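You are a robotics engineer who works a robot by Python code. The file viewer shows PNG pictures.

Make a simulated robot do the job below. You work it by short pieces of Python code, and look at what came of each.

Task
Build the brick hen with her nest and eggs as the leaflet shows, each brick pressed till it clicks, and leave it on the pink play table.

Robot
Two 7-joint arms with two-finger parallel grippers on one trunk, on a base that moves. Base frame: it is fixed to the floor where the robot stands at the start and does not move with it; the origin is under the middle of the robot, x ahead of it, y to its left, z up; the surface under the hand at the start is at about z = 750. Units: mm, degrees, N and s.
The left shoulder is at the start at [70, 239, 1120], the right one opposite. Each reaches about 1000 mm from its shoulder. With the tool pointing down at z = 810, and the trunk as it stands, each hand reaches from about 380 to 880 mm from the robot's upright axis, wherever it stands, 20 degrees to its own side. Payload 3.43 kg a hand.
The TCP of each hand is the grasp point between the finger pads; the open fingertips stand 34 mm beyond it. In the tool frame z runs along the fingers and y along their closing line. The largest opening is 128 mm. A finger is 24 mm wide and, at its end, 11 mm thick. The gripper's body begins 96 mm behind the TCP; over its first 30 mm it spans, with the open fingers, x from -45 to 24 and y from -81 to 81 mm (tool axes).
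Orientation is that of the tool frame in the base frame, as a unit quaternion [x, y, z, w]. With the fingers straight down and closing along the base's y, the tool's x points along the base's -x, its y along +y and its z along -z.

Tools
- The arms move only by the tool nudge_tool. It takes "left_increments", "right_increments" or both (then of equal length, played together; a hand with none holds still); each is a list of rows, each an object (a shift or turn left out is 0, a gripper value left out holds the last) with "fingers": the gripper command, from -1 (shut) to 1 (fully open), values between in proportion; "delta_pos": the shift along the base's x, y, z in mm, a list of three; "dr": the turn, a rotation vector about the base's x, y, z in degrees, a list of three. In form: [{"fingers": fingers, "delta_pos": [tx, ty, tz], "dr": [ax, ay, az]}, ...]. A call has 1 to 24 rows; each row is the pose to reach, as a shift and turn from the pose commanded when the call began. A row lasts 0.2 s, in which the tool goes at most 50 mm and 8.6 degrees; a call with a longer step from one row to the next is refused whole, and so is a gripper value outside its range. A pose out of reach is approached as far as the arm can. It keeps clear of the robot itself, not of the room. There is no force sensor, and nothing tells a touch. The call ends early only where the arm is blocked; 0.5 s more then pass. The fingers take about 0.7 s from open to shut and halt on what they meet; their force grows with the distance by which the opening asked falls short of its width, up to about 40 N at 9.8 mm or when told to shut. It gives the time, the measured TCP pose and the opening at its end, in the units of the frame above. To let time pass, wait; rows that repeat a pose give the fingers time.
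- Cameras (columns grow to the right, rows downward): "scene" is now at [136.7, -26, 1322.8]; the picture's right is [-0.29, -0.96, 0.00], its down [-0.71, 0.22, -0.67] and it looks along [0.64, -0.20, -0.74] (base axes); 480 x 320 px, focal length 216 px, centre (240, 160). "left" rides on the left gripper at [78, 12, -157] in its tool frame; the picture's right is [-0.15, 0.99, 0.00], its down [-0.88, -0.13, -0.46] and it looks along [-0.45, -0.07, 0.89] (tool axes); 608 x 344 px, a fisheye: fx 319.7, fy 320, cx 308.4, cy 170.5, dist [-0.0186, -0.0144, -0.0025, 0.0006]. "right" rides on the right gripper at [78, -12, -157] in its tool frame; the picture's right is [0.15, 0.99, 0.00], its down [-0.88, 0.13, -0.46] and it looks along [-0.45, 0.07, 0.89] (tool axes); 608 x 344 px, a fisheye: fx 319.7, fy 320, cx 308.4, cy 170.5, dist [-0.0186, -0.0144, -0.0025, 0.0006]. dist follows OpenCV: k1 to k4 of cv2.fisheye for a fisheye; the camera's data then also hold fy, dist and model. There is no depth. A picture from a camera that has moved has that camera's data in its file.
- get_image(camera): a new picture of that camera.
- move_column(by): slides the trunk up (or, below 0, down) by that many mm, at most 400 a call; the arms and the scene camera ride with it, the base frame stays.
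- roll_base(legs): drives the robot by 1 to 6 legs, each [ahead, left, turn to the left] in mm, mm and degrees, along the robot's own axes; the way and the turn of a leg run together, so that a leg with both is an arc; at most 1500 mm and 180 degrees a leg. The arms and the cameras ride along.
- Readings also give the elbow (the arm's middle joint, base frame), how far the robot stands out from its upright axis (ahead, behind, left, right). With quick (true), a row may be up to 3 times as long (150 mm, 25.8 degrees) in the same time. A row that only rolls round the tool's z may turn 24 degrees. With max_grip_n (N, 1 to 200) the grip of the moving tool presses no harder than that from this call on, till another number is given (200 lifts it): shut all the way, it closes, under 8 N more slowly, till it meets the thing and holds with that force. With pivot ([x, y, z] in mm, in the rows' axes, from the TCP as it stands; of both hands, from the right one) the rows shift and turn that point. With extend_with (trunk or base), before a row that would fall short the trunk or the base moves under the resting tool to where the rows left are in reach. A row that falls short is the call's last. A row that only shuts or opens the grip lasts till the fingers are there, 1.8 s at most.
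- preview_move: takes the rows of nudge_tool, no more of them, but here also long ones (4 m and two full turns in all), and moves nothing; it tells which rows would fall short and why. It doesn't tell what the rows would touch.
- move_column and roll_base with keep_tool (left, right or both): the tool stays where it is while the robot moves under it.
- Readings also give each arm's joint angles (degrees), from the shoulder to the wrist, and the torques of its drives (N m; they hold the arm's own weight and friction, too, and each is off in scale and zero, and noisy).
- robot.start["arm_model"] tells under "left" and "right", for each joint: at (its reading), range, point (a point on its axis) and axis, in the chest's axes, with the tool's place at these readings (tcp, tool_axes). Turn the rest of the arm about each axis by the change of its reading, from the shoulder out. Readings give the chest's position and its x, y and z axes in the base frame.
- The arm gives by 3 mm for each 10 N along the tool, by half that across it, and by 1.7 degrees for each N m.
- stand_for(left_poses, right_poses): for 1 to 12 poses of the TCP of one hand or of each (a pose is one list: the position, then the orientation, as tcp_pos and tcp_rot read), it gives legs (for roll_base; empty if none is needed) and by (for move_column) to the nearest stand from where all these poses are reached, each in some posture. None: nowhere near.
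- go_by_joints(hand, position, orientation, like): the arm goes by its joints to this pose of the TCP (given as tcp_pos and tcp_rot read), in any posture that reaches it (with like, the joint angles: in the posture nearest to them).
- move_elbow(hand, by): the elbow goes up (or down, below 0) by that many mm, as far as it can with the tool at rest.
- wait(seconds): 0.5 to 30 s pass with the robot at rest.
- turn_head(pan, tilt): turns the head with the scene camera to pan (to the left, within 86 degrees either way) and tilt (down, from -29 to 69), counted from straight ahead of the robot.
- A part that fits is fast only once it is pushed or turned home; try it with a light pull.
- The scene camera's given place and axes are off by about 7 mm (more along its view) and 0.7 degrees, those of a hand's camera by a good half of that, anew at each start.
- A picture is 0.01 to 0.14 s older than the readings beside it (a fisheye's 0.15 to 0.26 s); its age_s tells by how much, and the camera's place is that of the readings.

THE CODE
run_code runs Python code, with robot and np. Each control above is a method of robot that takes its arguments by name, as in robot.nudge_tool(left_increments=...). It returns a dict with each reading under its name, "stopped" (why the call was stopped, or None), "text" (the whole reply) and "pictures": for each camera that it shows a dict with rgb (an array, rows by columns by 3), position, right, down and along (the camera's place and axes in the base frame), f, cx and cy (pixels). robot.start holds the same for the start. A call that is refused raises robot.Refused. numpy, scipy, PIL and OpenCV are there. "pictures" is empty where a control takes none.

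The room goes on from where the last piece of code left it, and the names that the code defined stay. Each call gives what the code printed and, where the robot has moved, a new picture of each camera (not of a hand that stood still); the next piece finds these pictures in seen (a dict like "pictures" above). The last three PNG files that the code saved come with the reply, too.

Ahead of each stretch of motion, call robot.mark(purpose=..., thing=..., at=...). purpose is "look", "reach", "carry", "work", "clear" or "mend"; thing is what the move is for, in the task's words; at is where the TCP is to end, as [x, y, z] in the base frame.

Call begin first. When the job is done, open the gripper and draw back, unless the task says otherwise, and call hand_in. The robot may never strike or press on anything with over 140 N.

Request:
begin()

```text
The code runs in /workdir/runs/start0.
clock: 0.0
left_tcp_pos: [600.0, 167.6, 1001.2]
left_tcp_rot: [0.001, 1.0, 0.0, -0.002]
left_opening: 127.9
left_joint angles: [90.4, 33.6, -71.7, 100.6, -86.3, 108.1, -112.5]
left_joint torques: [26.11, -0.52, 8.68, 2.22, -0.19, 0.09, -0.12]
left_elbow: [447.0, 451.7, 1131.2]
right_tcp_pos: [579.3, -414.6, 1068.4]
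right_tcp_rot: [0.0, 1.0, 0.0, 0.0]
right_opening: 127.7
right_joint angles: [96.4, 57.4, -69.4, 95.8, -83.6, 115.2, -139.6]
right_joint torques: [20.21, -3.05, 7.09, 0.28, 0.08, 0.4, -0.18]
right_elbow: [320.7, -584.6, 1159.9]
trunk travel left (down, up): [-600.0, 340.0]
robot x, y, heading: [0.3, -1.8, -0.1]
stands out: [652.0, 299.0, 529.0, 666.0]
chest position: [3.9, -2.2, 1119.1]
chest axes: [[1.0, 0.0, -0.0043], [0.0, 1.0, 0.0008], [0.0043, -0.0008, 1.0]]
head pan, tilt: [-17.1, 47.5]
at 0 s; pictures: scene, right, left
```

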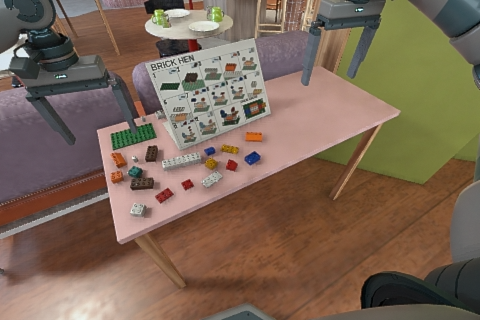

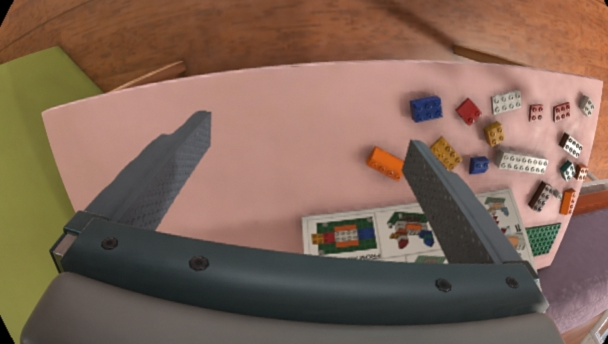

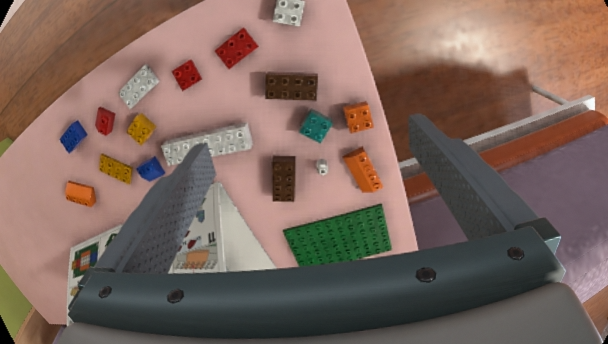

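```python
import cv2, os
from PIL import Image
print(robot.start.keys())
for k,v in robot.start.items():
    if k not in('pictures','text'): print(k,v)
P=robot.start['pictures']
for c in P:
    print(c,{k:(v if k!='rgb' else v.shape) for k,v in P[c].items()})
def save(img,name,s=3,box=None):
    if box: img=img[box[1]:box[3],box[0]:box[2]]
    Image.fromarray(cv2.resize(img,None,fx=s,fy=s,interpolation=cv2.INTER_CUBIC)).save(name)
save(P['scene']['rgb'],'s0.png',6,(90,30,290,230))
save(P['left']['rgb'],'l0.png',3)
save(P['right']['rgb'],'r0.png',4,(290,60,608,300))
```

```text
dict_keys(['stopped', 'text', 'clock', 'left_tcp_pos', 'left_tcp_rot', 'left_opening', 'left_joint angles', 'left_joint torques', 'left_elbow', 'right_tcp_pos', 'right_tcp_rot', 'right_opening', 'right_joint angles', 'right_joint torques', 'right_elbow', 'trunk travel left (down, up)', 'robot x, y, heading', 'stands out', 'chest position', 'chest axes', 'head pan, tilt', 'pictures', 'arm_model'])
stopped None
clock 0.0
left_tcp_pos [600.0, 167.6, 1001.2]
left_tcp_rot [0.001, 1.0, 0.0, -0.002]
left_opening 127.9
left_joint angles [90.4, 33.6, -71.7, 100.6, -86.3, 108.1, -112.5]
left_joint torques [26.11, -0.52, 8.68, 2.22, -0.19, 0.09, -0.12]
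left_elbow [447.0, 451.7, 1131.2]
right_tcp_pos [579.3, -414.6, 1068.4]
right_tcp_rot [0.0, 1.0, 0.0, 0.0]
right_opening 127.7
right_joint angles [96.4, 57.4, -69.4, 95.8, -83.6, 115.2, -139.6]
right_joint torques [20.21, -3.05, 7.09, 0.28, 0.08, 0.4, -0.18]
right_elbow [320.7, -584.6, 1159.9]
trunk travel left (down, up) [-600.0, 340.0]
robot x, y, heading [0.3, -1.8, -0.1]
stands out [652.0, 299.0, 529.0, 666.0]
chest position [3.9, -2.2, 1119.1]
chest axes [[1.0, 0.0, -0.0043], [0.0, 1.0, 0.0008], [0.0043, -0.0008, 1.0]]
head pan, tilt [-17.1, 47.5]
arm_model {'left': {'at': [90.37, 33.62, -71.66, 100.57, -86.34, 108.07, -112.47], 'range': [[-66.0, 170.0], [-23.0, 147.0], [-147.0, 147.0], [2.0, 144.0], [-164.0, 164.0], [-115.0, 115.0], [-172.0, 172.0]], 'point': [[65.2, 164.2, 0.5], [65.2, 240.4, 0.4], [172.3, 311.5, 1.5], [439.0, 451.8, 14.5], [507.7, 370.2, 50.5], [590.2, 169.1, 122.4], [590.6, 169.1, 67.4]], 'axis': [[0.0, -1.0, 0.0008], [-0.0107, 0.0008, 0.9999], [-0.8327, -0.5537, -0.0084], [0.1843, -0.2628, -0.9471], [-0.3605, 0.8784, -0.3139], [0.9243, 0.3817, 0.0065], [-0.0075, 0.001, 1.0]], 'slides': [False, False, False, False, False, False, False], 'tcp': [592.0, 168.9, -113.6], 'tool_axes': [[-1.0, 0.0005, -0.0075], [0.0006, 1.0, -0.001], [0.0075, -0.001, -1.0]]}, 'right': {'at': [96.35, 57.44, -69.41, 95.78, -83.57, 115.25, -139.61], 'range': [[-66.0, 170.0], [-23.0, 147.0], [-147.0, 147.0], [2.0, 144.0], [-164.0, 164.0], [-115.0, 115.0], [-172.0, 172.0]], 'point': [[65.2, -162.4, 0.8], [65.2, -238.5, 0.8], [133.9, -346.8, 8.9], [318.5, -583.1, 42.0], [412.2, -545.6, 91.9], [569.1, -411.4, 190.6], [569.6, -411.4, 135.6]], 'axis': [[0.0, -1.0, 0.0008], [0.1149, -0.0008, -0.9934], [0.5346, -0.8428, 0.0625], [-0.402, -0.1885, 0.896], [0.6857, 0.5865, 0.4311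], [-0.648, 0.7617, -0.0056], [0.0074, -0.001, -1.0]], 'slides': [False, False, False, False, False, False, False], 'tcp': [570.9, -411.6, -45.4], 'tool_axes': [[-1.0, -0.0001, -0.0074], [-0.0001, 1.0, -0.001], [0.0074, -0.001, -1.0]]}}
scene {'position': array([ 136.7,  -26. , 1322.8]), 'right': array([-2.941e-01, -9.558e-01,  5.000e-04]), 'down': array([-0.7073,  0.2173, -0.6727]), 'along': array([ 0.6428, -0.1981, -0.7399]), 'f': 215.7, 'cx': 240.0, 'cy': 160.0, 'age_s': 0.095, 'rgb': (320, 480, 3)}
right {'position': array([ 502.4, -424.6, 1224.7]), 'right': array([-1.473e-01,  9.891e-01, -1.000e-04]), 'down': array([0.8807, 0.1312, 0.4551]), 'along': array([ 0.4502,  0.067 , -0.8905]), 'f': 319.7, 'cx': 308.4, 'cy': 170.5, 'fy': 320.0, 'dist': array([-0.0186, -0.0144, -0.0025,  0.0006]), 'model': 'fisheye', 'age_s': 0.241, 'rgb': (344, 608, 3)}
left {'position': array([ 522.9,  179.2, 1157.8]), 'right': array([ 0.1465,  0.9892, -0.0013]), 'down': array([ 0.881 , -0.1299,  0.4549]), 'along': array([ 0.4498, -0.0678, -0.8906]), 'f': 319.7, 'cx': 308.4, 'cy': 170.5, 'fy': 320.0, 'dist': array([-0.0186, -0.0144, -0.0025,  0.0006]), 'model': 'fisheye', 'age_s': 0.227, 'rgb': (344, 608, 3)}
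at 0 s; pictures: s0.png, l0.png, r0.png
```

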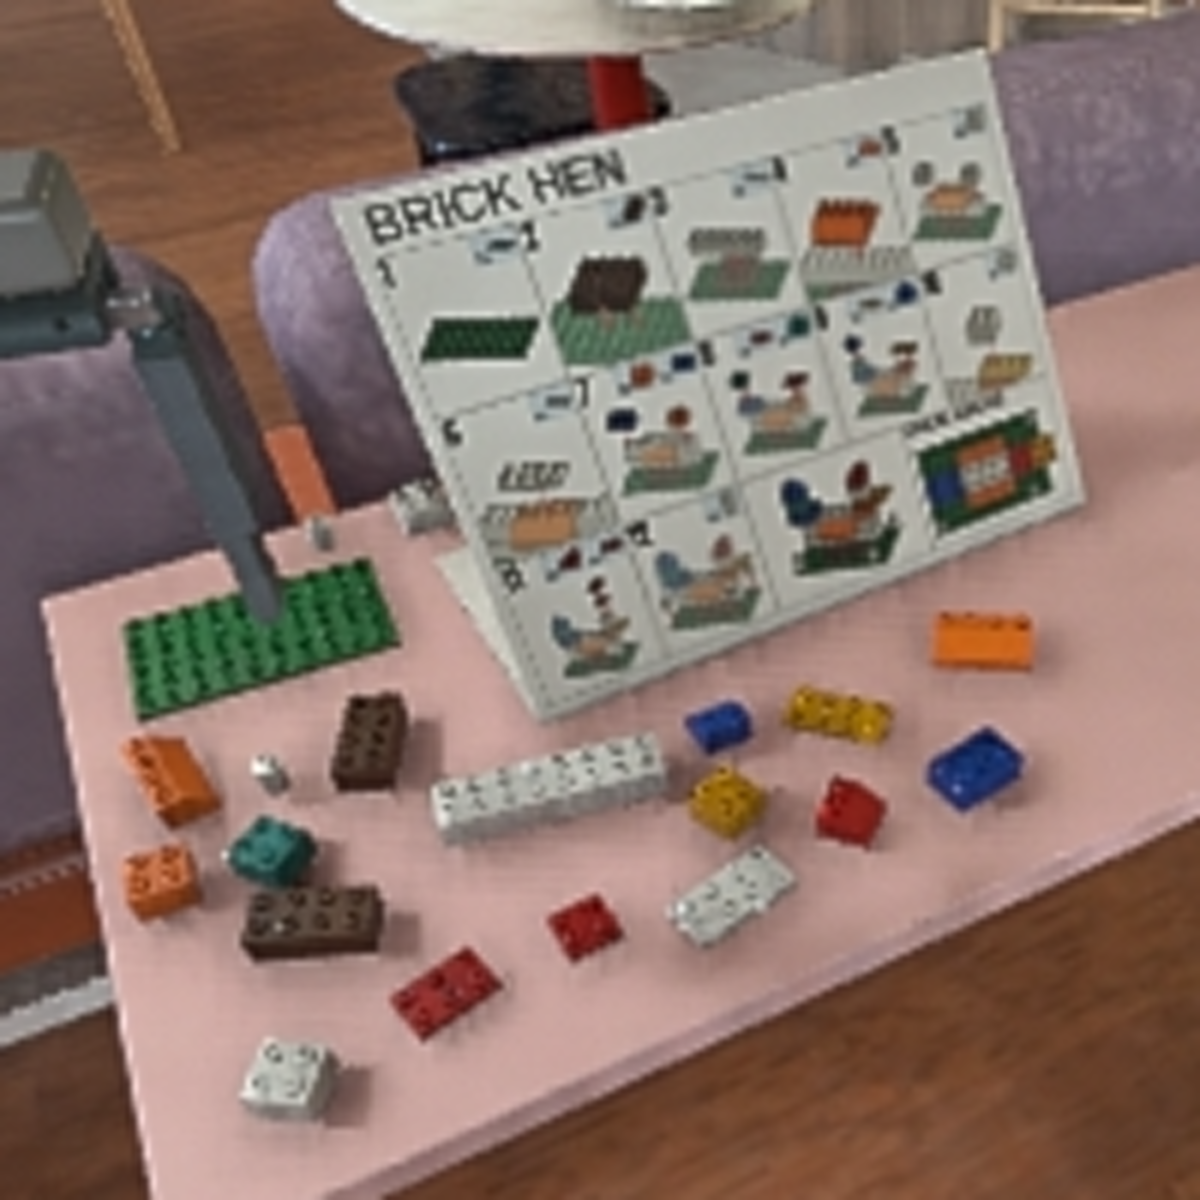

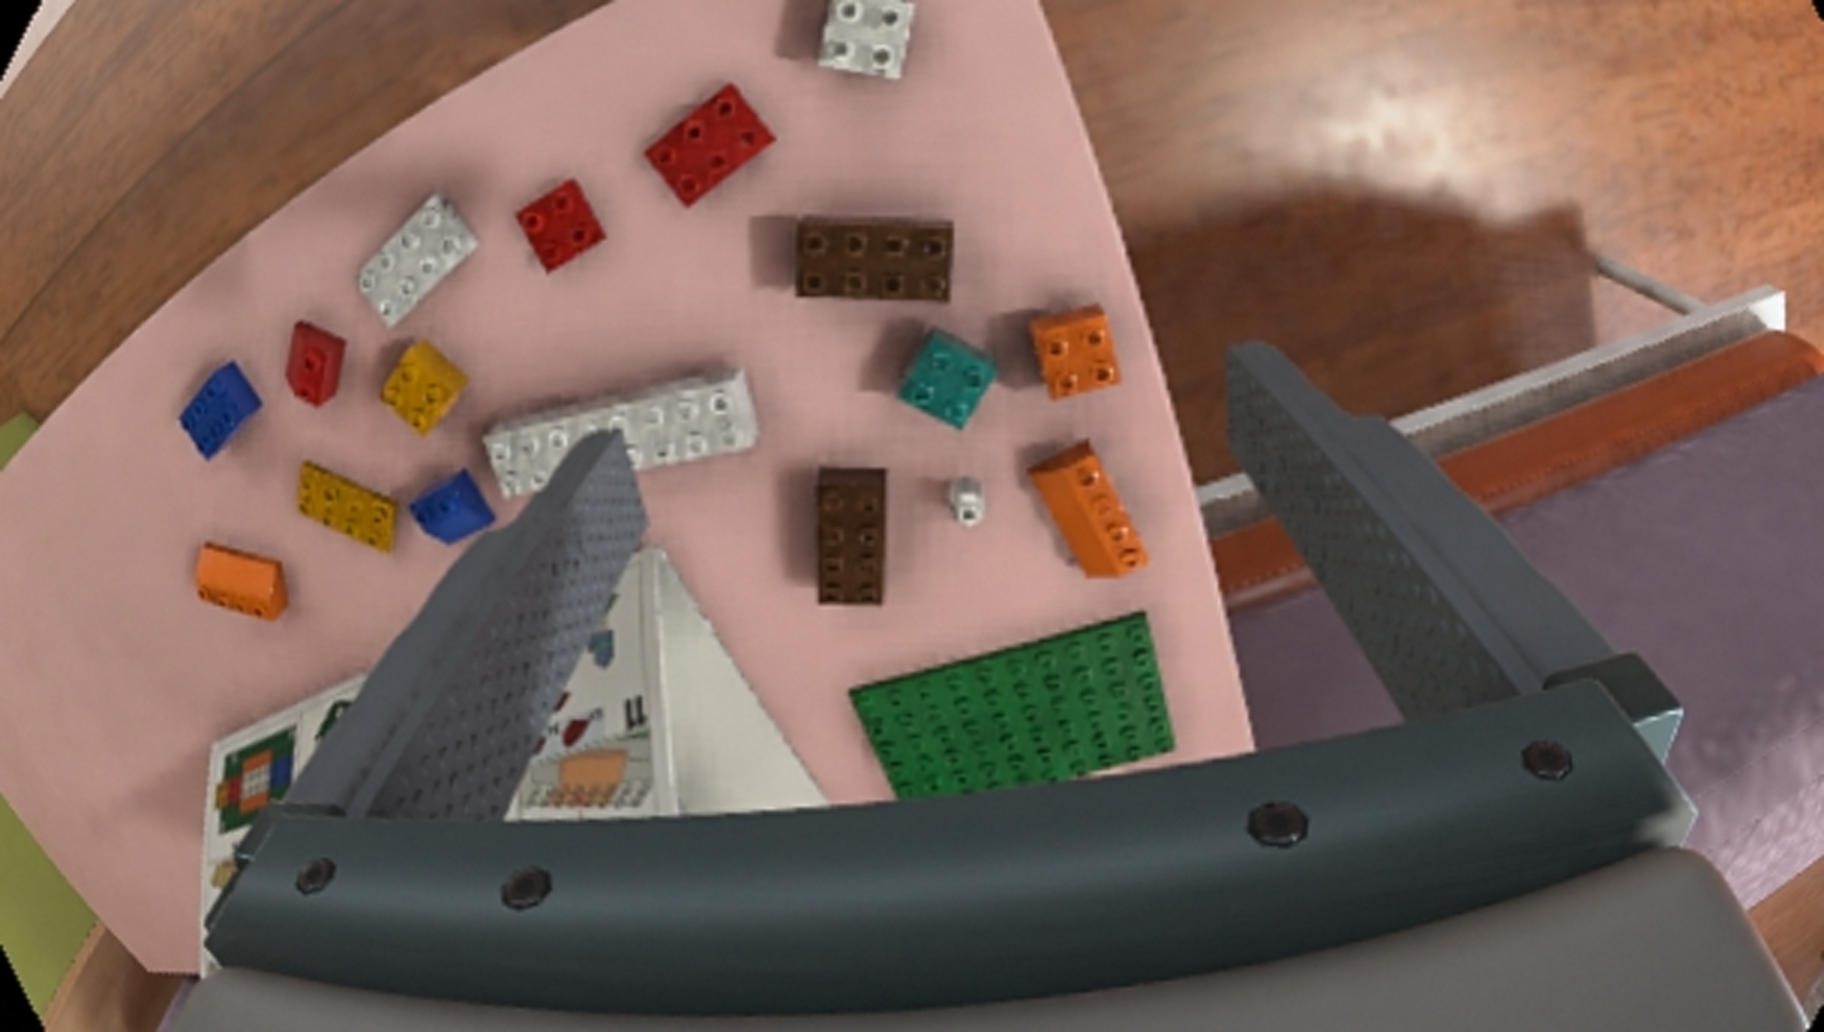

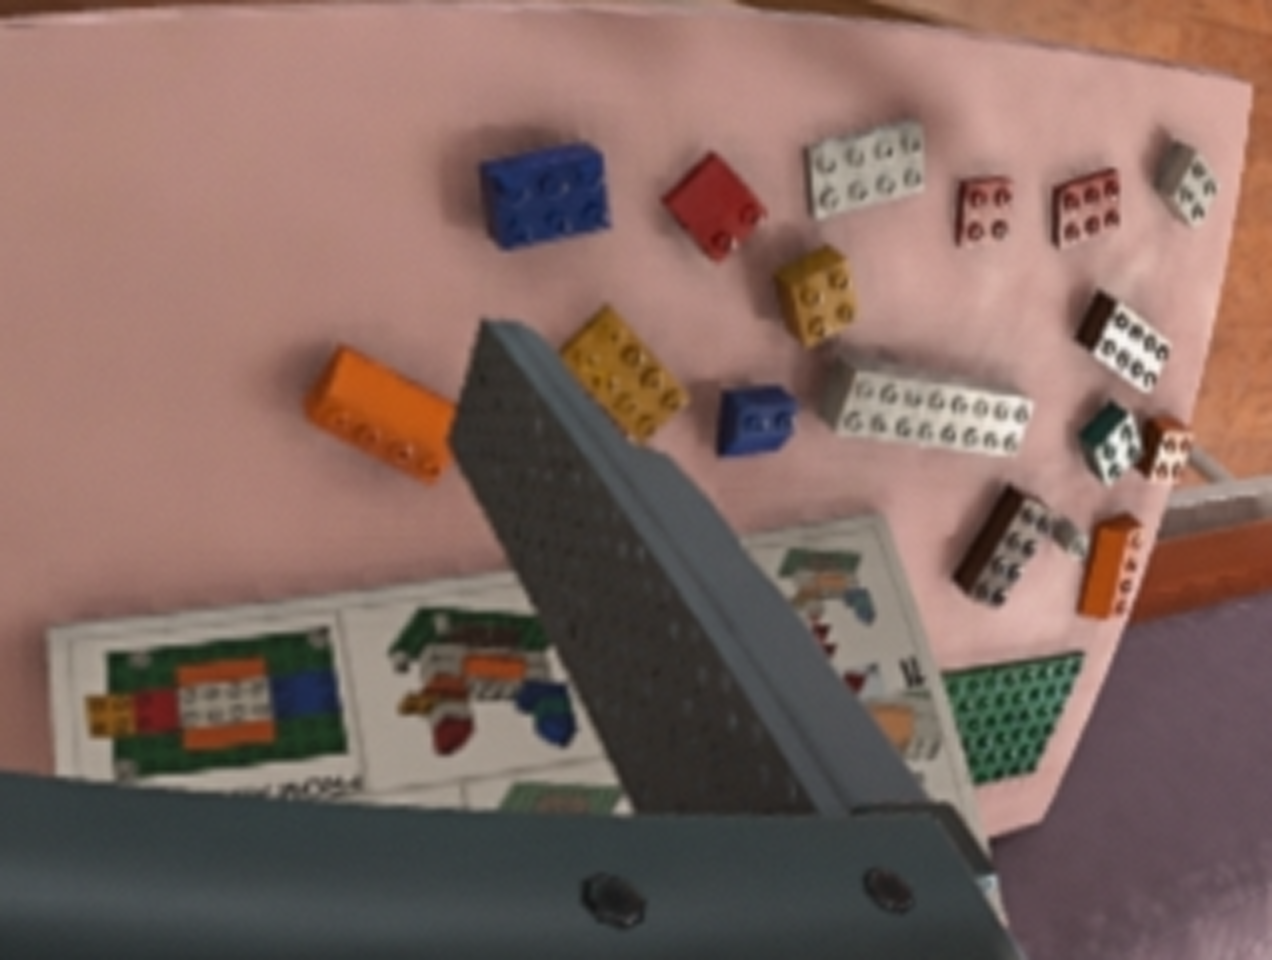

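```python
from scipy.spatial.transform import Rotation as Rot
from scipy.optimize import least_squares
np.set_printoptions(precision=2,suppress=True,linewidth=160)
def camR(p):
    R=np.array([p['right'],p['down'],p['along']],float).T
    U,_,Vt=np.linalg.svd(R); return U@Vt
def proj(p,X):
    X=np.asarray(X,float); sh=X.shape[:-1]; X=X.reshape(-1,3)
    c=(X-p['position'])@camR(p)
    if p.get('model')=='fisheye':
        r=np.hypot(c[:,0],c[:,1]); th=np.arctan2(r,c[:,2]); k=p['dist']
        td=th*(1+k[0]*th**2+k[1]*th**4+k[2]*th**6+k[3]*th**8)
        s=td/np.maximum(r,1e-9)
        uv=np.stack([p['f']*c[:,0]*s+p['cx'],p['fy']*c[:,1]*s+p['cy']],1)
    else:
        uv=np.stack([p['f']*c[:,0]/c[:,2]+p['cx'],p['f']*c[:,1]/c[:,2]+p['cy']],1)
    return uv.reshape(sh+(2,))
def ray(p,uv):
    u,v=uv
    if p.get('model')=='fisheye':
        x=(u-p['cx'])/p['f']; y=(v-p['cy'])/p['fy']; td=np.hypot(x,y); k=p['dist']; th=td
        for _ in range(20):
            th=td/(1+k[0]*th**2+k[1]*th**4+k[2]*th**6+k[3]*th**8)
        d=np.array([x/max(td,1e-9)*np.sin(th),y/max(td,1e-9)*np.sin(th),np.cos(th)])
    else:
        d=np.array([(u-p['cx'])/p['f'],(v-p['cy'])/p['f'],1]); d/=np.linalg.norm(d)
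    return camR(p)@d
def onz(p,uv,z):
    d=ray(p,uv); return p['position']+d*(z-p['position'][2])/d[2]
def tri(obs):
    A=np.zeros((3,3));b=np.zeros(3)
    for p,uv in obs:
        d=ray(p,uv);M=np.eye(3)-np.outer(d,d);A+=M;b+=M@p['position']
    X=np.linalg.solve(A,b)
    return X,[np.round(proj(p,X)-uv,1) for p,uv in obs]
def warp(p,o,ex,ey,w,h,s,img=None):
    # picture of a plane: origin o, ex to the right, ey down, w,h in mm, s px/mm
    i,j=np.meshgrid(np.arange(int(w*s))/s,np.arange(int(h*s))/s)
    X=np.asarray(o,float)+i[...,None]*np.asarray(ex,float)+j[...,None]*np.asarray(ey,float)
    uv=proj(p,X).astype(np.float32)
    return cv2.remap(p['rgb'] if img is None else img,uv[...,0],uv[...,1],cv2.INTER_CUBIC)
def top(p,x0,x1,y0,y1,z,s=2,grid=50):
    im=warp(p,[x1,y1,z],[0,-1,0],[-1,0,0],y1-y0,x1-x0,s).copy()
    if grid:
        for x in np.arange(np.ceil(x0/grid)*grid,x1+1,grid):
            r=int((x1-x)*s); cv2.line(im,(0,r),(12,r),(255,255,0),1); cv2.putText(im,str(int(x)),(14,r+4),0,0.4,(255,255,0),1)
            for y in np.arange(np.ceil(y0/grid)*grid,y1+1,grid):
                c=int((y1-y)*s); cv2.drawMarker(im,(c,r),(0,255,255),cv2.MARKER_CROSS,7,1)
        for y in np.arange(np.ceil(y0/grid)*grid,y1+1,grid):
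            c=int((y1-y)*s); cv2.putText(im,str(int(y)),(c-12,14),0,0.4,(255,255,0),1)
    return im
S0,L0,R0=P['scene'],P['left'],P['right']
def sp(x,y): return (90+x/6-.42,30+y/6-.42)
def lp(x,y): return (x/3-.33,y/3-.33)
def rp(x,y): return (290+x/4-.37,60+y/4-.37)
print('plate corner',tri([(S0,sp(138,720)),(L0,lp(1145,612)),(R0,rp(1083,652))]))
print('leaflet bl',tri([(S0,sp(541,720)),(L0,lp(652,548)),(R0,rp(878,513))]))
print('leaflet br',tri([(S0,sp(1083,498)),(L0,lp(212,745)),(R0,rp(48,628))]))
print('red22',tri([(S0,sp(586,925)),(L0,lp(560,226)),(R0,rp(986,210))]))
print('table corner',tri([(S0,(118.5,239.5)),(R0,rp(1251,86))]))
for uv in [(118.5,239.5),(97,130),(400,113),(322,66)]: print(onz(S0,uv,750))
Image.fromarray(top(S0,350,900,-350,300,755,2)).save('t_s.png')
Image.fromarray(top(L0,350,900,-350,300,755,2)).save('t_l.png')
Image.fromarray(top(R0,350,900,-350,300,755,2)).save('t_r.png')
```

```text
plate corner (array([793.74, 248.51, 764.51]), [array([1.5, 2.3]), array([-0.2,  0.8]), array([1.3, 3. ])])
leaflet bl (array([722.66,  15.03, 764.4 ]), [array([1.8, 2.2]), array([0.2, 0.8]), array([2. , 3.9])])
leaflet br (array([ 831.93, -382.99,  768.61]), [array([1.7, 1.7]), array([0.1, 1. ]), array([2.6, 4. ])])
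red22 (array([562.33,  11.44, 764.54]), [array([1.6, 2.5]), array([-1. ,  1.1]), array([2.1, 4.2])])
table corner (array([439.03, 205.97, 762.4 ]), [array([2.4, 2.3]), array([1.8, 3.6])])
[454.25 217.65 750.  ]
[965.91 332.97 750.  ]
[ 695.79 -947.94  750.  ]
[1213.13 -867.61  750.  ]
at 0 s; pictures: t_s.png, t_l.png, t_r.png
```

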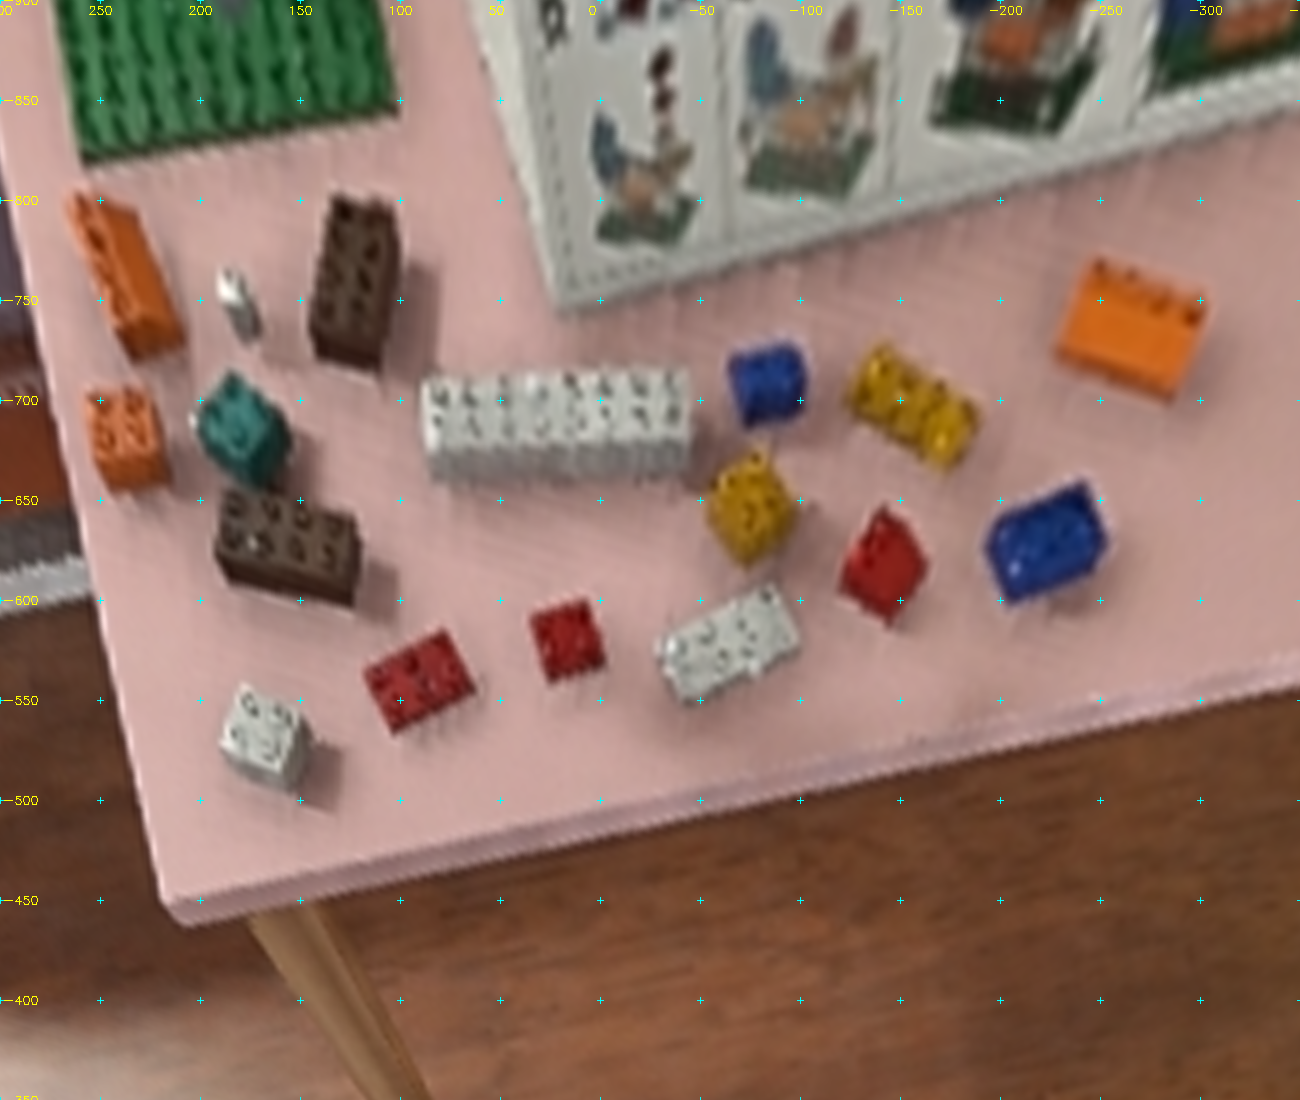

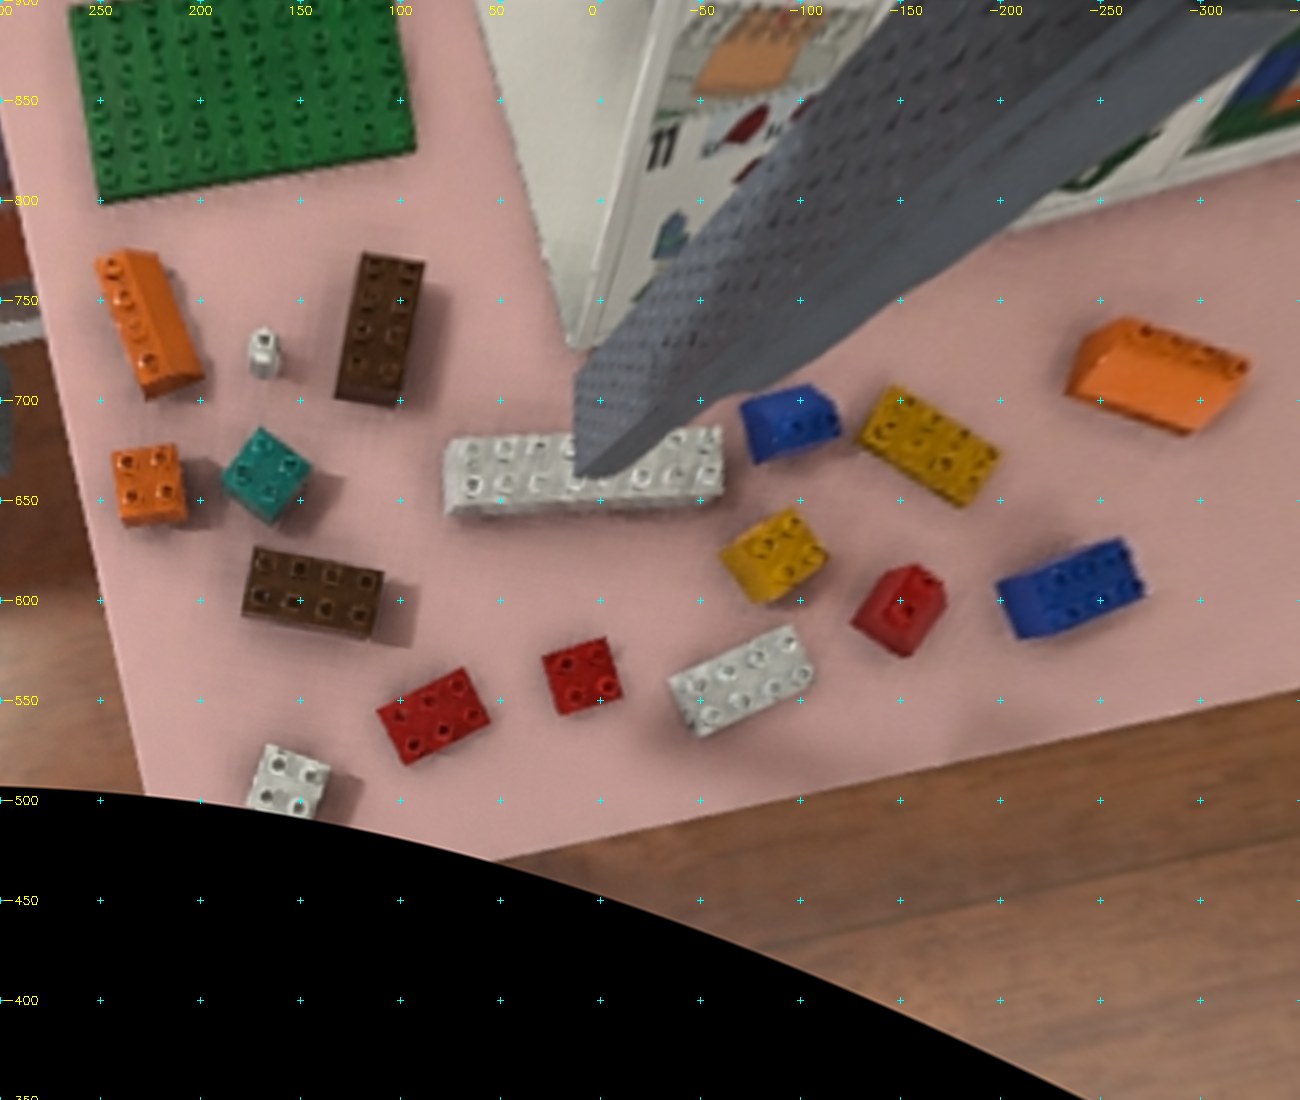

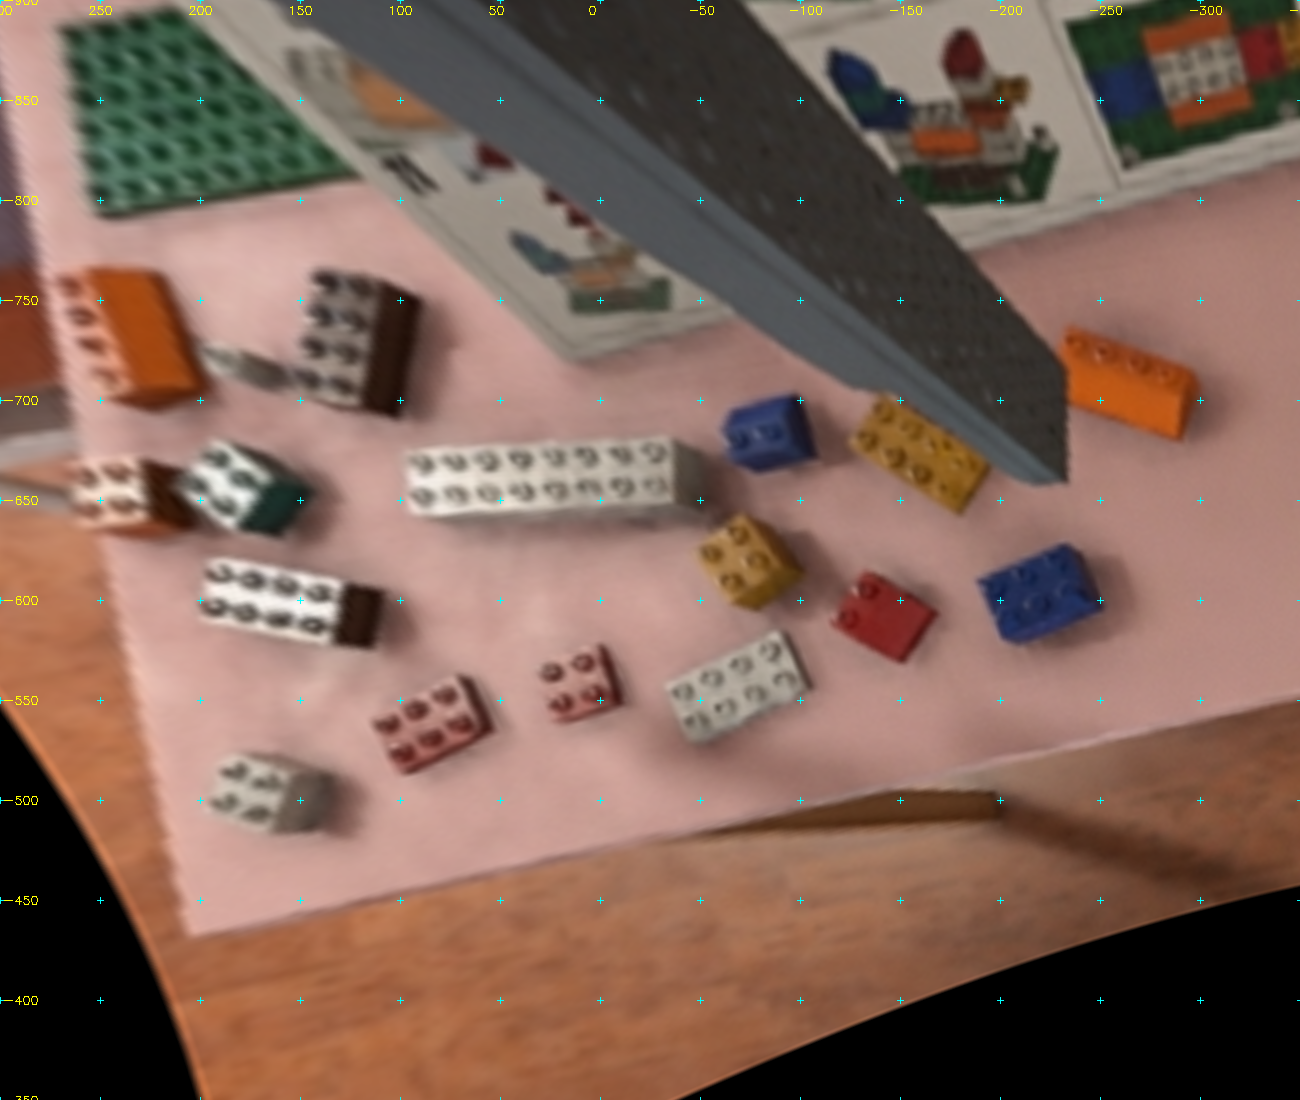

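```python
def leaf(par):
    o=np.array(par[:3]);yaw,tilt,W,H=par[3:7]
    ex=np.array([np.sin(yaw),-np.cos(yaw),0]); back=np.array([np.cos(yaw),np.sin(yaw),0])
    up=back*np.cos(tilt)+np.array([0,0,np.sin(tilt)])
    return o,ex,up,W,H
def res(par):
    o,ex,up,W,H=leaf(par)
    C=[o,o+ex*W,o+up*H,o+ex*W+up*H]
    r=[proj(S0,C[i])-np.array(sp(*uv))-par[7:9] for i,uv in enumerate([(541,720),(1083,498),(330,198),(988,47)])]
    r+=[proj(L0,C[0])-lp(652,548),proj(L0,C[1])-lp(212,745),proj(R0,C[0])-rp(878,513),proj(R0,C[1])-rp(48,628)]
    return np.concatenate(r)
f=least_squares(res,[723,15,755,0.26,1.0,420,297,0,0]);print(f.x,np.degrees(f.x[3:5]),f.fun)
LO,LEX,LUP,LW,LH=leaf(f.x)
print(LO,LEX,LUP,LO+LUP*LH,LO+LUP*LH+LEX*LW)
S0b=dict(S0);S0b['cx']-=f.x[7];S0b['cy']-=f.x[8]
Image.fromarray(warp(S0b,LO+LUP*LH,LEX,-LUP,LW,LH,3)).save('leaf_s.png')
save(S0['rgb'],'s1.png',10,(90,90,200,160))
for uv in [sp(320,545),sp(425,525)]: print(onz(S0b,uv,752))
```

```text
[721.57  13.07 759.74   0.27   1.06 416.59 299.77   2.76   3.05] [15.37 60.96] [-0.11  0.11 -0.13  0.14  0.54  0.35 -0.3  -0.6  -0.42 -1.23  0.54 -1.46  0.48  2.14 -0.49  0.75]
[721.57  13.07 759.74] [ 0.27 -0.96  0.  ] [0.47 0.13 0.87] [ 861.86   51.64 1021.83] [ 972.29 -350.05 1021.83]
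[949.13 140.81 752.  ]
[950.91  68.64 752.  ]
at 0 s; pictures: leaf_s.png, s1.png
```

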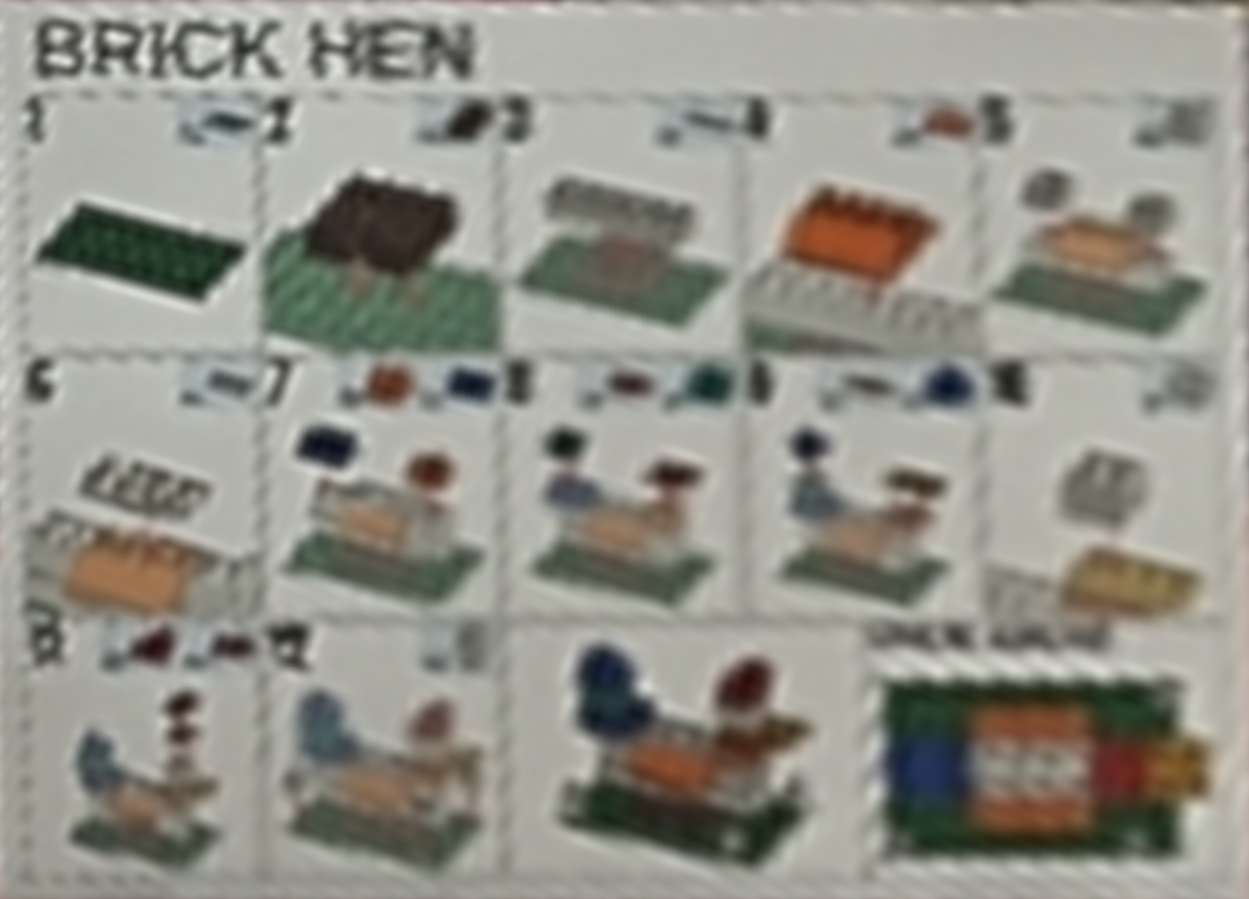

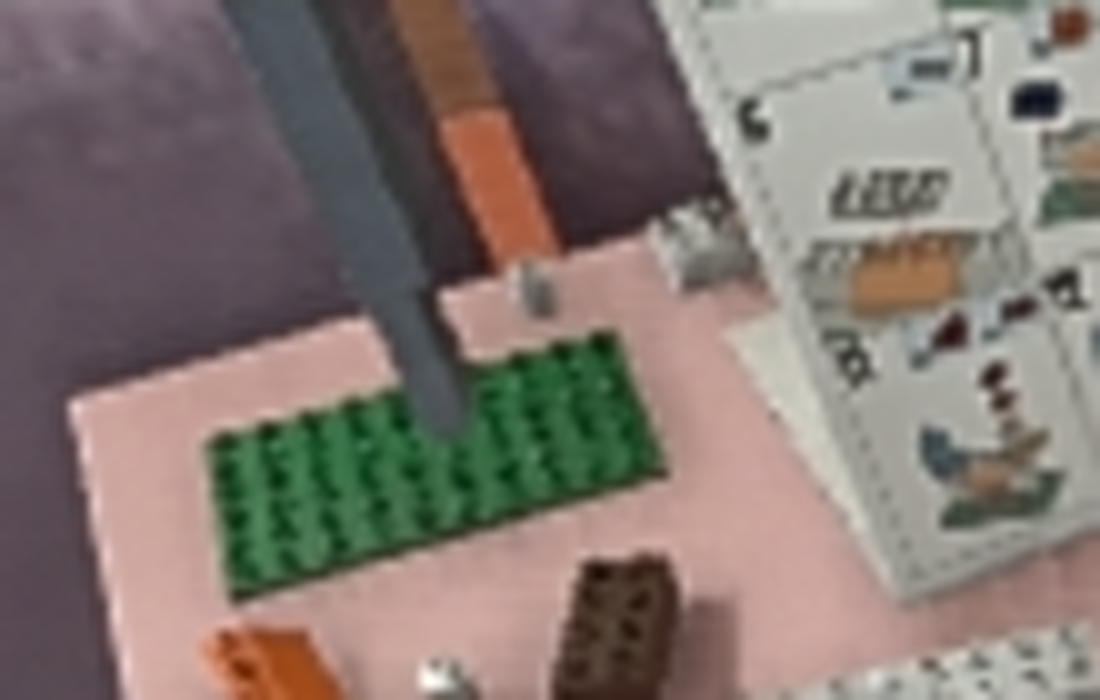

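```python
from scipy.spatial.transform import Slerp
ST={'last':robot.start}
CMD={h:[np.array(robot.start[h+'_tcp_pos'],float),Rot.from_quat(robot.start[h+'_tcp_rot'])] for h in('left','right')}
RD=Rot.from_quat([0,1,0,0])
def Rdown(yaw,pitch=0,roll=0):
    # fingers down, turned by yaw about z; pitch>0 leans the fingertips away from the camera side
    return Rot.from_euler('z',yaw,degrees=True)*Rot.from_euler('y',-pitch,degrees=True)*Rot.from_euler('x',roll,degrees=True)*RD
def meas(h,r=None):
    r=r or ST['last']; return np.array(r[h+'_tcp_pos'],float),Rot.from_quat(r[h+'_tcp_rot'])
def fcmd(mm): return float(np.clip(mm/64-1,-1,1))
def rows_from(h,poses):
    p0,R0_=CMD[h]; out=[]
    for p,R,g in poses:
        d={'delta_pos':[float(v) for v in p-p0],'dr':[float(v) for v in (R*R0_.inv()).as_rotvec(degrees=True)]}
        if g is not None: d['fingers']=float(g)
        out.append(d)
    return out
def plan(h,wps,vmax=42,wmax=7.5,g=None,blend=25,nmin=2,start=None):
    # wps: list of (pos,rot or None); flowing path with rounded corners and eased ends
    p0,r0=start or CMD[h]
    ps=[p0];rs=[r0]
    for p,r in wps: ps.append(np.array(p,float)); rs.append(rs[-1] if r is None else r)
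    T=[max(np.linalg.norm(ps[i+1]-ps[i])/vmax,np.degrees((rs[i+1]*rs[i].inv()).magnitude())/wmax,1e-3) for i in range(len(wps))]
    t=np.r_[0,np.cumsum(T)]; sl=Slerp(t,Rot.concatenate(rs)); ps=np.array(ps)
    n=max(nmin,int(np.ceil(t[-1]+1.0)))
    w=np.ones(n); 
    if n>=3: w[0]=0.55;w[-1]=0.45
    tt=np.cumsum(w)/w.sum()*t[-1]; tt[-1]=t[-1]
    out=[]
    for k,x in enumerate(tt):
        hw=min(blend/vmax,x,t[-1]-x)
        xs=np.linspace(x-hw,x+hw,9)
        p=np.stack([np.interp(xs,t,ps[:,j]) for j in range(3)],1).mean(0)
        gg=g(k,n) if callable(g) else g
        out.append((p,sl(min(x,t[-1])),gg))
    return out
def show(r,h):
    p,R=meas(h,r); e=p-CMD[h][0]; er=(R*CMD[h][1].inv()).as_rotvec(degrees=True)
    print(h,'t',r['clock'],'pos',p,'err',e,'rot err',er,'open',r[h+'_opening'],'stopped',r['stopped'])
def run(h,poses,quiet=False,**kw):
    r=None
    for i in range(0,len(poses),24):
        ch=poses[i:i+24]
        r=robot.nudge_tool(**{h+'_increments':rows_from(h,ch)},**kw); ST['last']=r
        CMD[h]=[ch[-1][0].copy(),ch[-1][1]]
        if r['stopped']:
            print(r['text']); show(r,h); CMD[h]=list(meas(h,r)); return r
    if not quiet: show(r,h)
    return r
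def prev(h,poses):
    r=robot.preview_move(**{h+'_increments':rows_from(h,poses[:24])}); print(r['text'])
CAMOFF={'left':np.array([78,12,-157.]),'right':np.array([78,-12,-157.])}
LN=np.cross(LEX,LUP)
def readpose(u,v,dist,off=19):
    C=LO+LEX*u+LUP*v; cam=C+LN*dist
    R=Rdown(15.4,61-off)
    p=cam-R.apply(CAMOFF['right'])
    tip=p+R.apply([[sx*12,sy*75,34] for sx in(-1,1) for sy in(-1,1)])
    print('tcp',p,'tip clearance',((tip-LO)@LN).min())
    return p,R
print(LN)
p,R=readpose(300,135,245)
pl=plan('right',[(p,R)]);print(len(pl));prev('right',pl)
```

```text
[-0.84 -0.23  0.49]
tcp [ 811.71 -260.75  932.2 ] tip clearance 35.091803418695285
9
every row is in reach
at 0 s; pictures: scene
```

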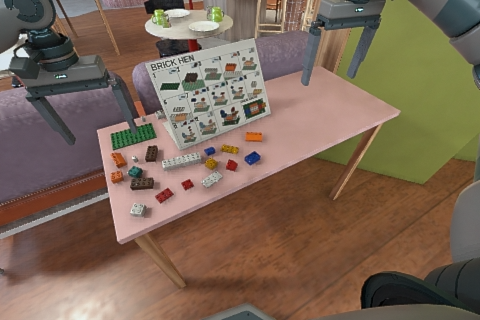

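```python
robot.mark(purpose='look',thing='leaflet',at=[float(v) for v in p])
r=run('right',pl)
def pic(c):
    return robot.get_image(camera=c)['pictures'][c]
robot.wait(seconds=0.5)
A1=pic('right')
Image.fromarray(warp(A1,LO+LUP*LH+LEX*130,LEX,-LUP,LW-120,LH+10,5)).save('leafA.png')
```

```text
right t 3.4 pos [ 807.8 -258.2  933.7] err [-3.91  2.55  1.5 ] rot err [0.19 0.18 0.07] open 127.7 stopped None
at 4 s; pictures: scene, right, leafA.png
```

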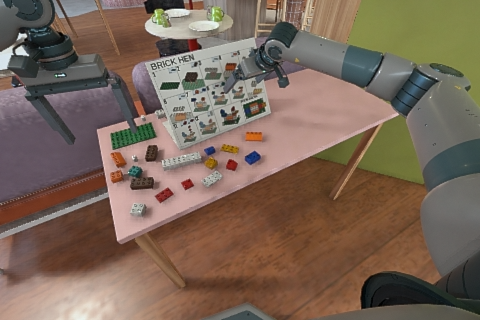

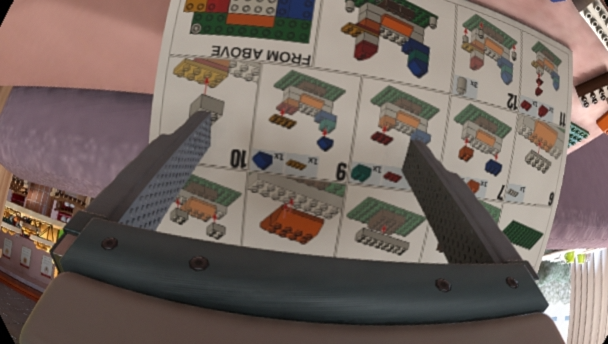

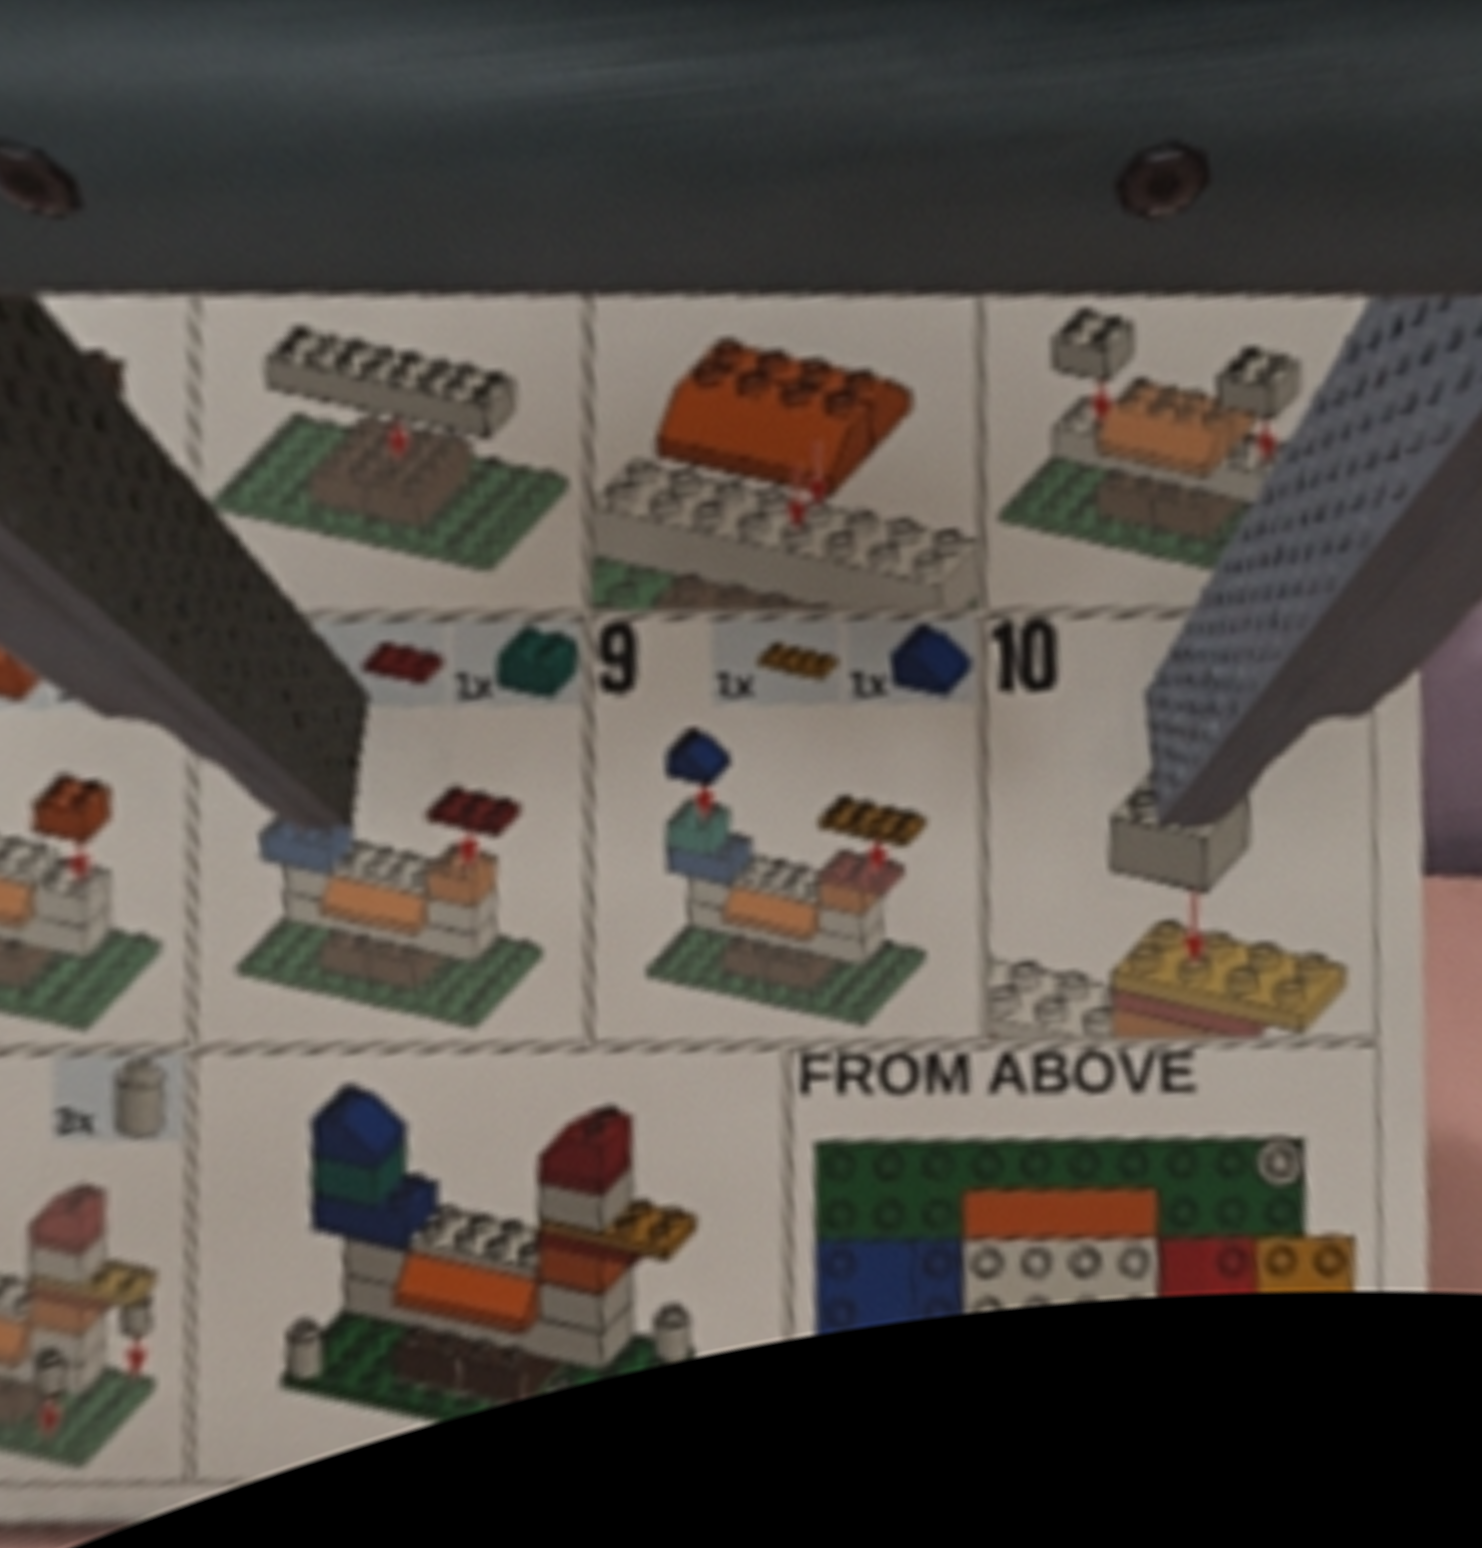

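```python
def picavg(c,n=4):
    rs=[robot.get_image(camera=c) for _ in range(n)]
    p=dict(rs[-1]['pictures'][c]); p['rgb']=np.mean([r['pictures'][c]['rgb'] for r in rs],0).round().astype(np.uint8)
    p['r']={k:v for k,v in rs[-1].items() if k!='pictures'}
    return p
A1=picavg('right',5)
print(A1['r'])
def enh(im,gain=1.4,sh=1.0,sig=3):
    im=im.astype(np.float32); b=cv2.GaussianBlur(im,(0,0),sig)
    return np.clip((im+sh*(im-b))*gain,0,255).astype(np.uint8)
Image.fromarray(enh(warp(A1,LO+LUP*200+LEX*0,LEX,-LUP,260,205,6),1.4,1,5)).save('leafA.png')
Image.fromarray(enh(warp(A1,LO+LUP*95+LEX*165,LEX,-LUP,250,80,7),1.6,1,6)).save('leafB.png')
```

```text
{'stopped': None, 'text': 'taken', 'taken': ''}
at 4 s; pictures: leafA.png, leafB.png
```

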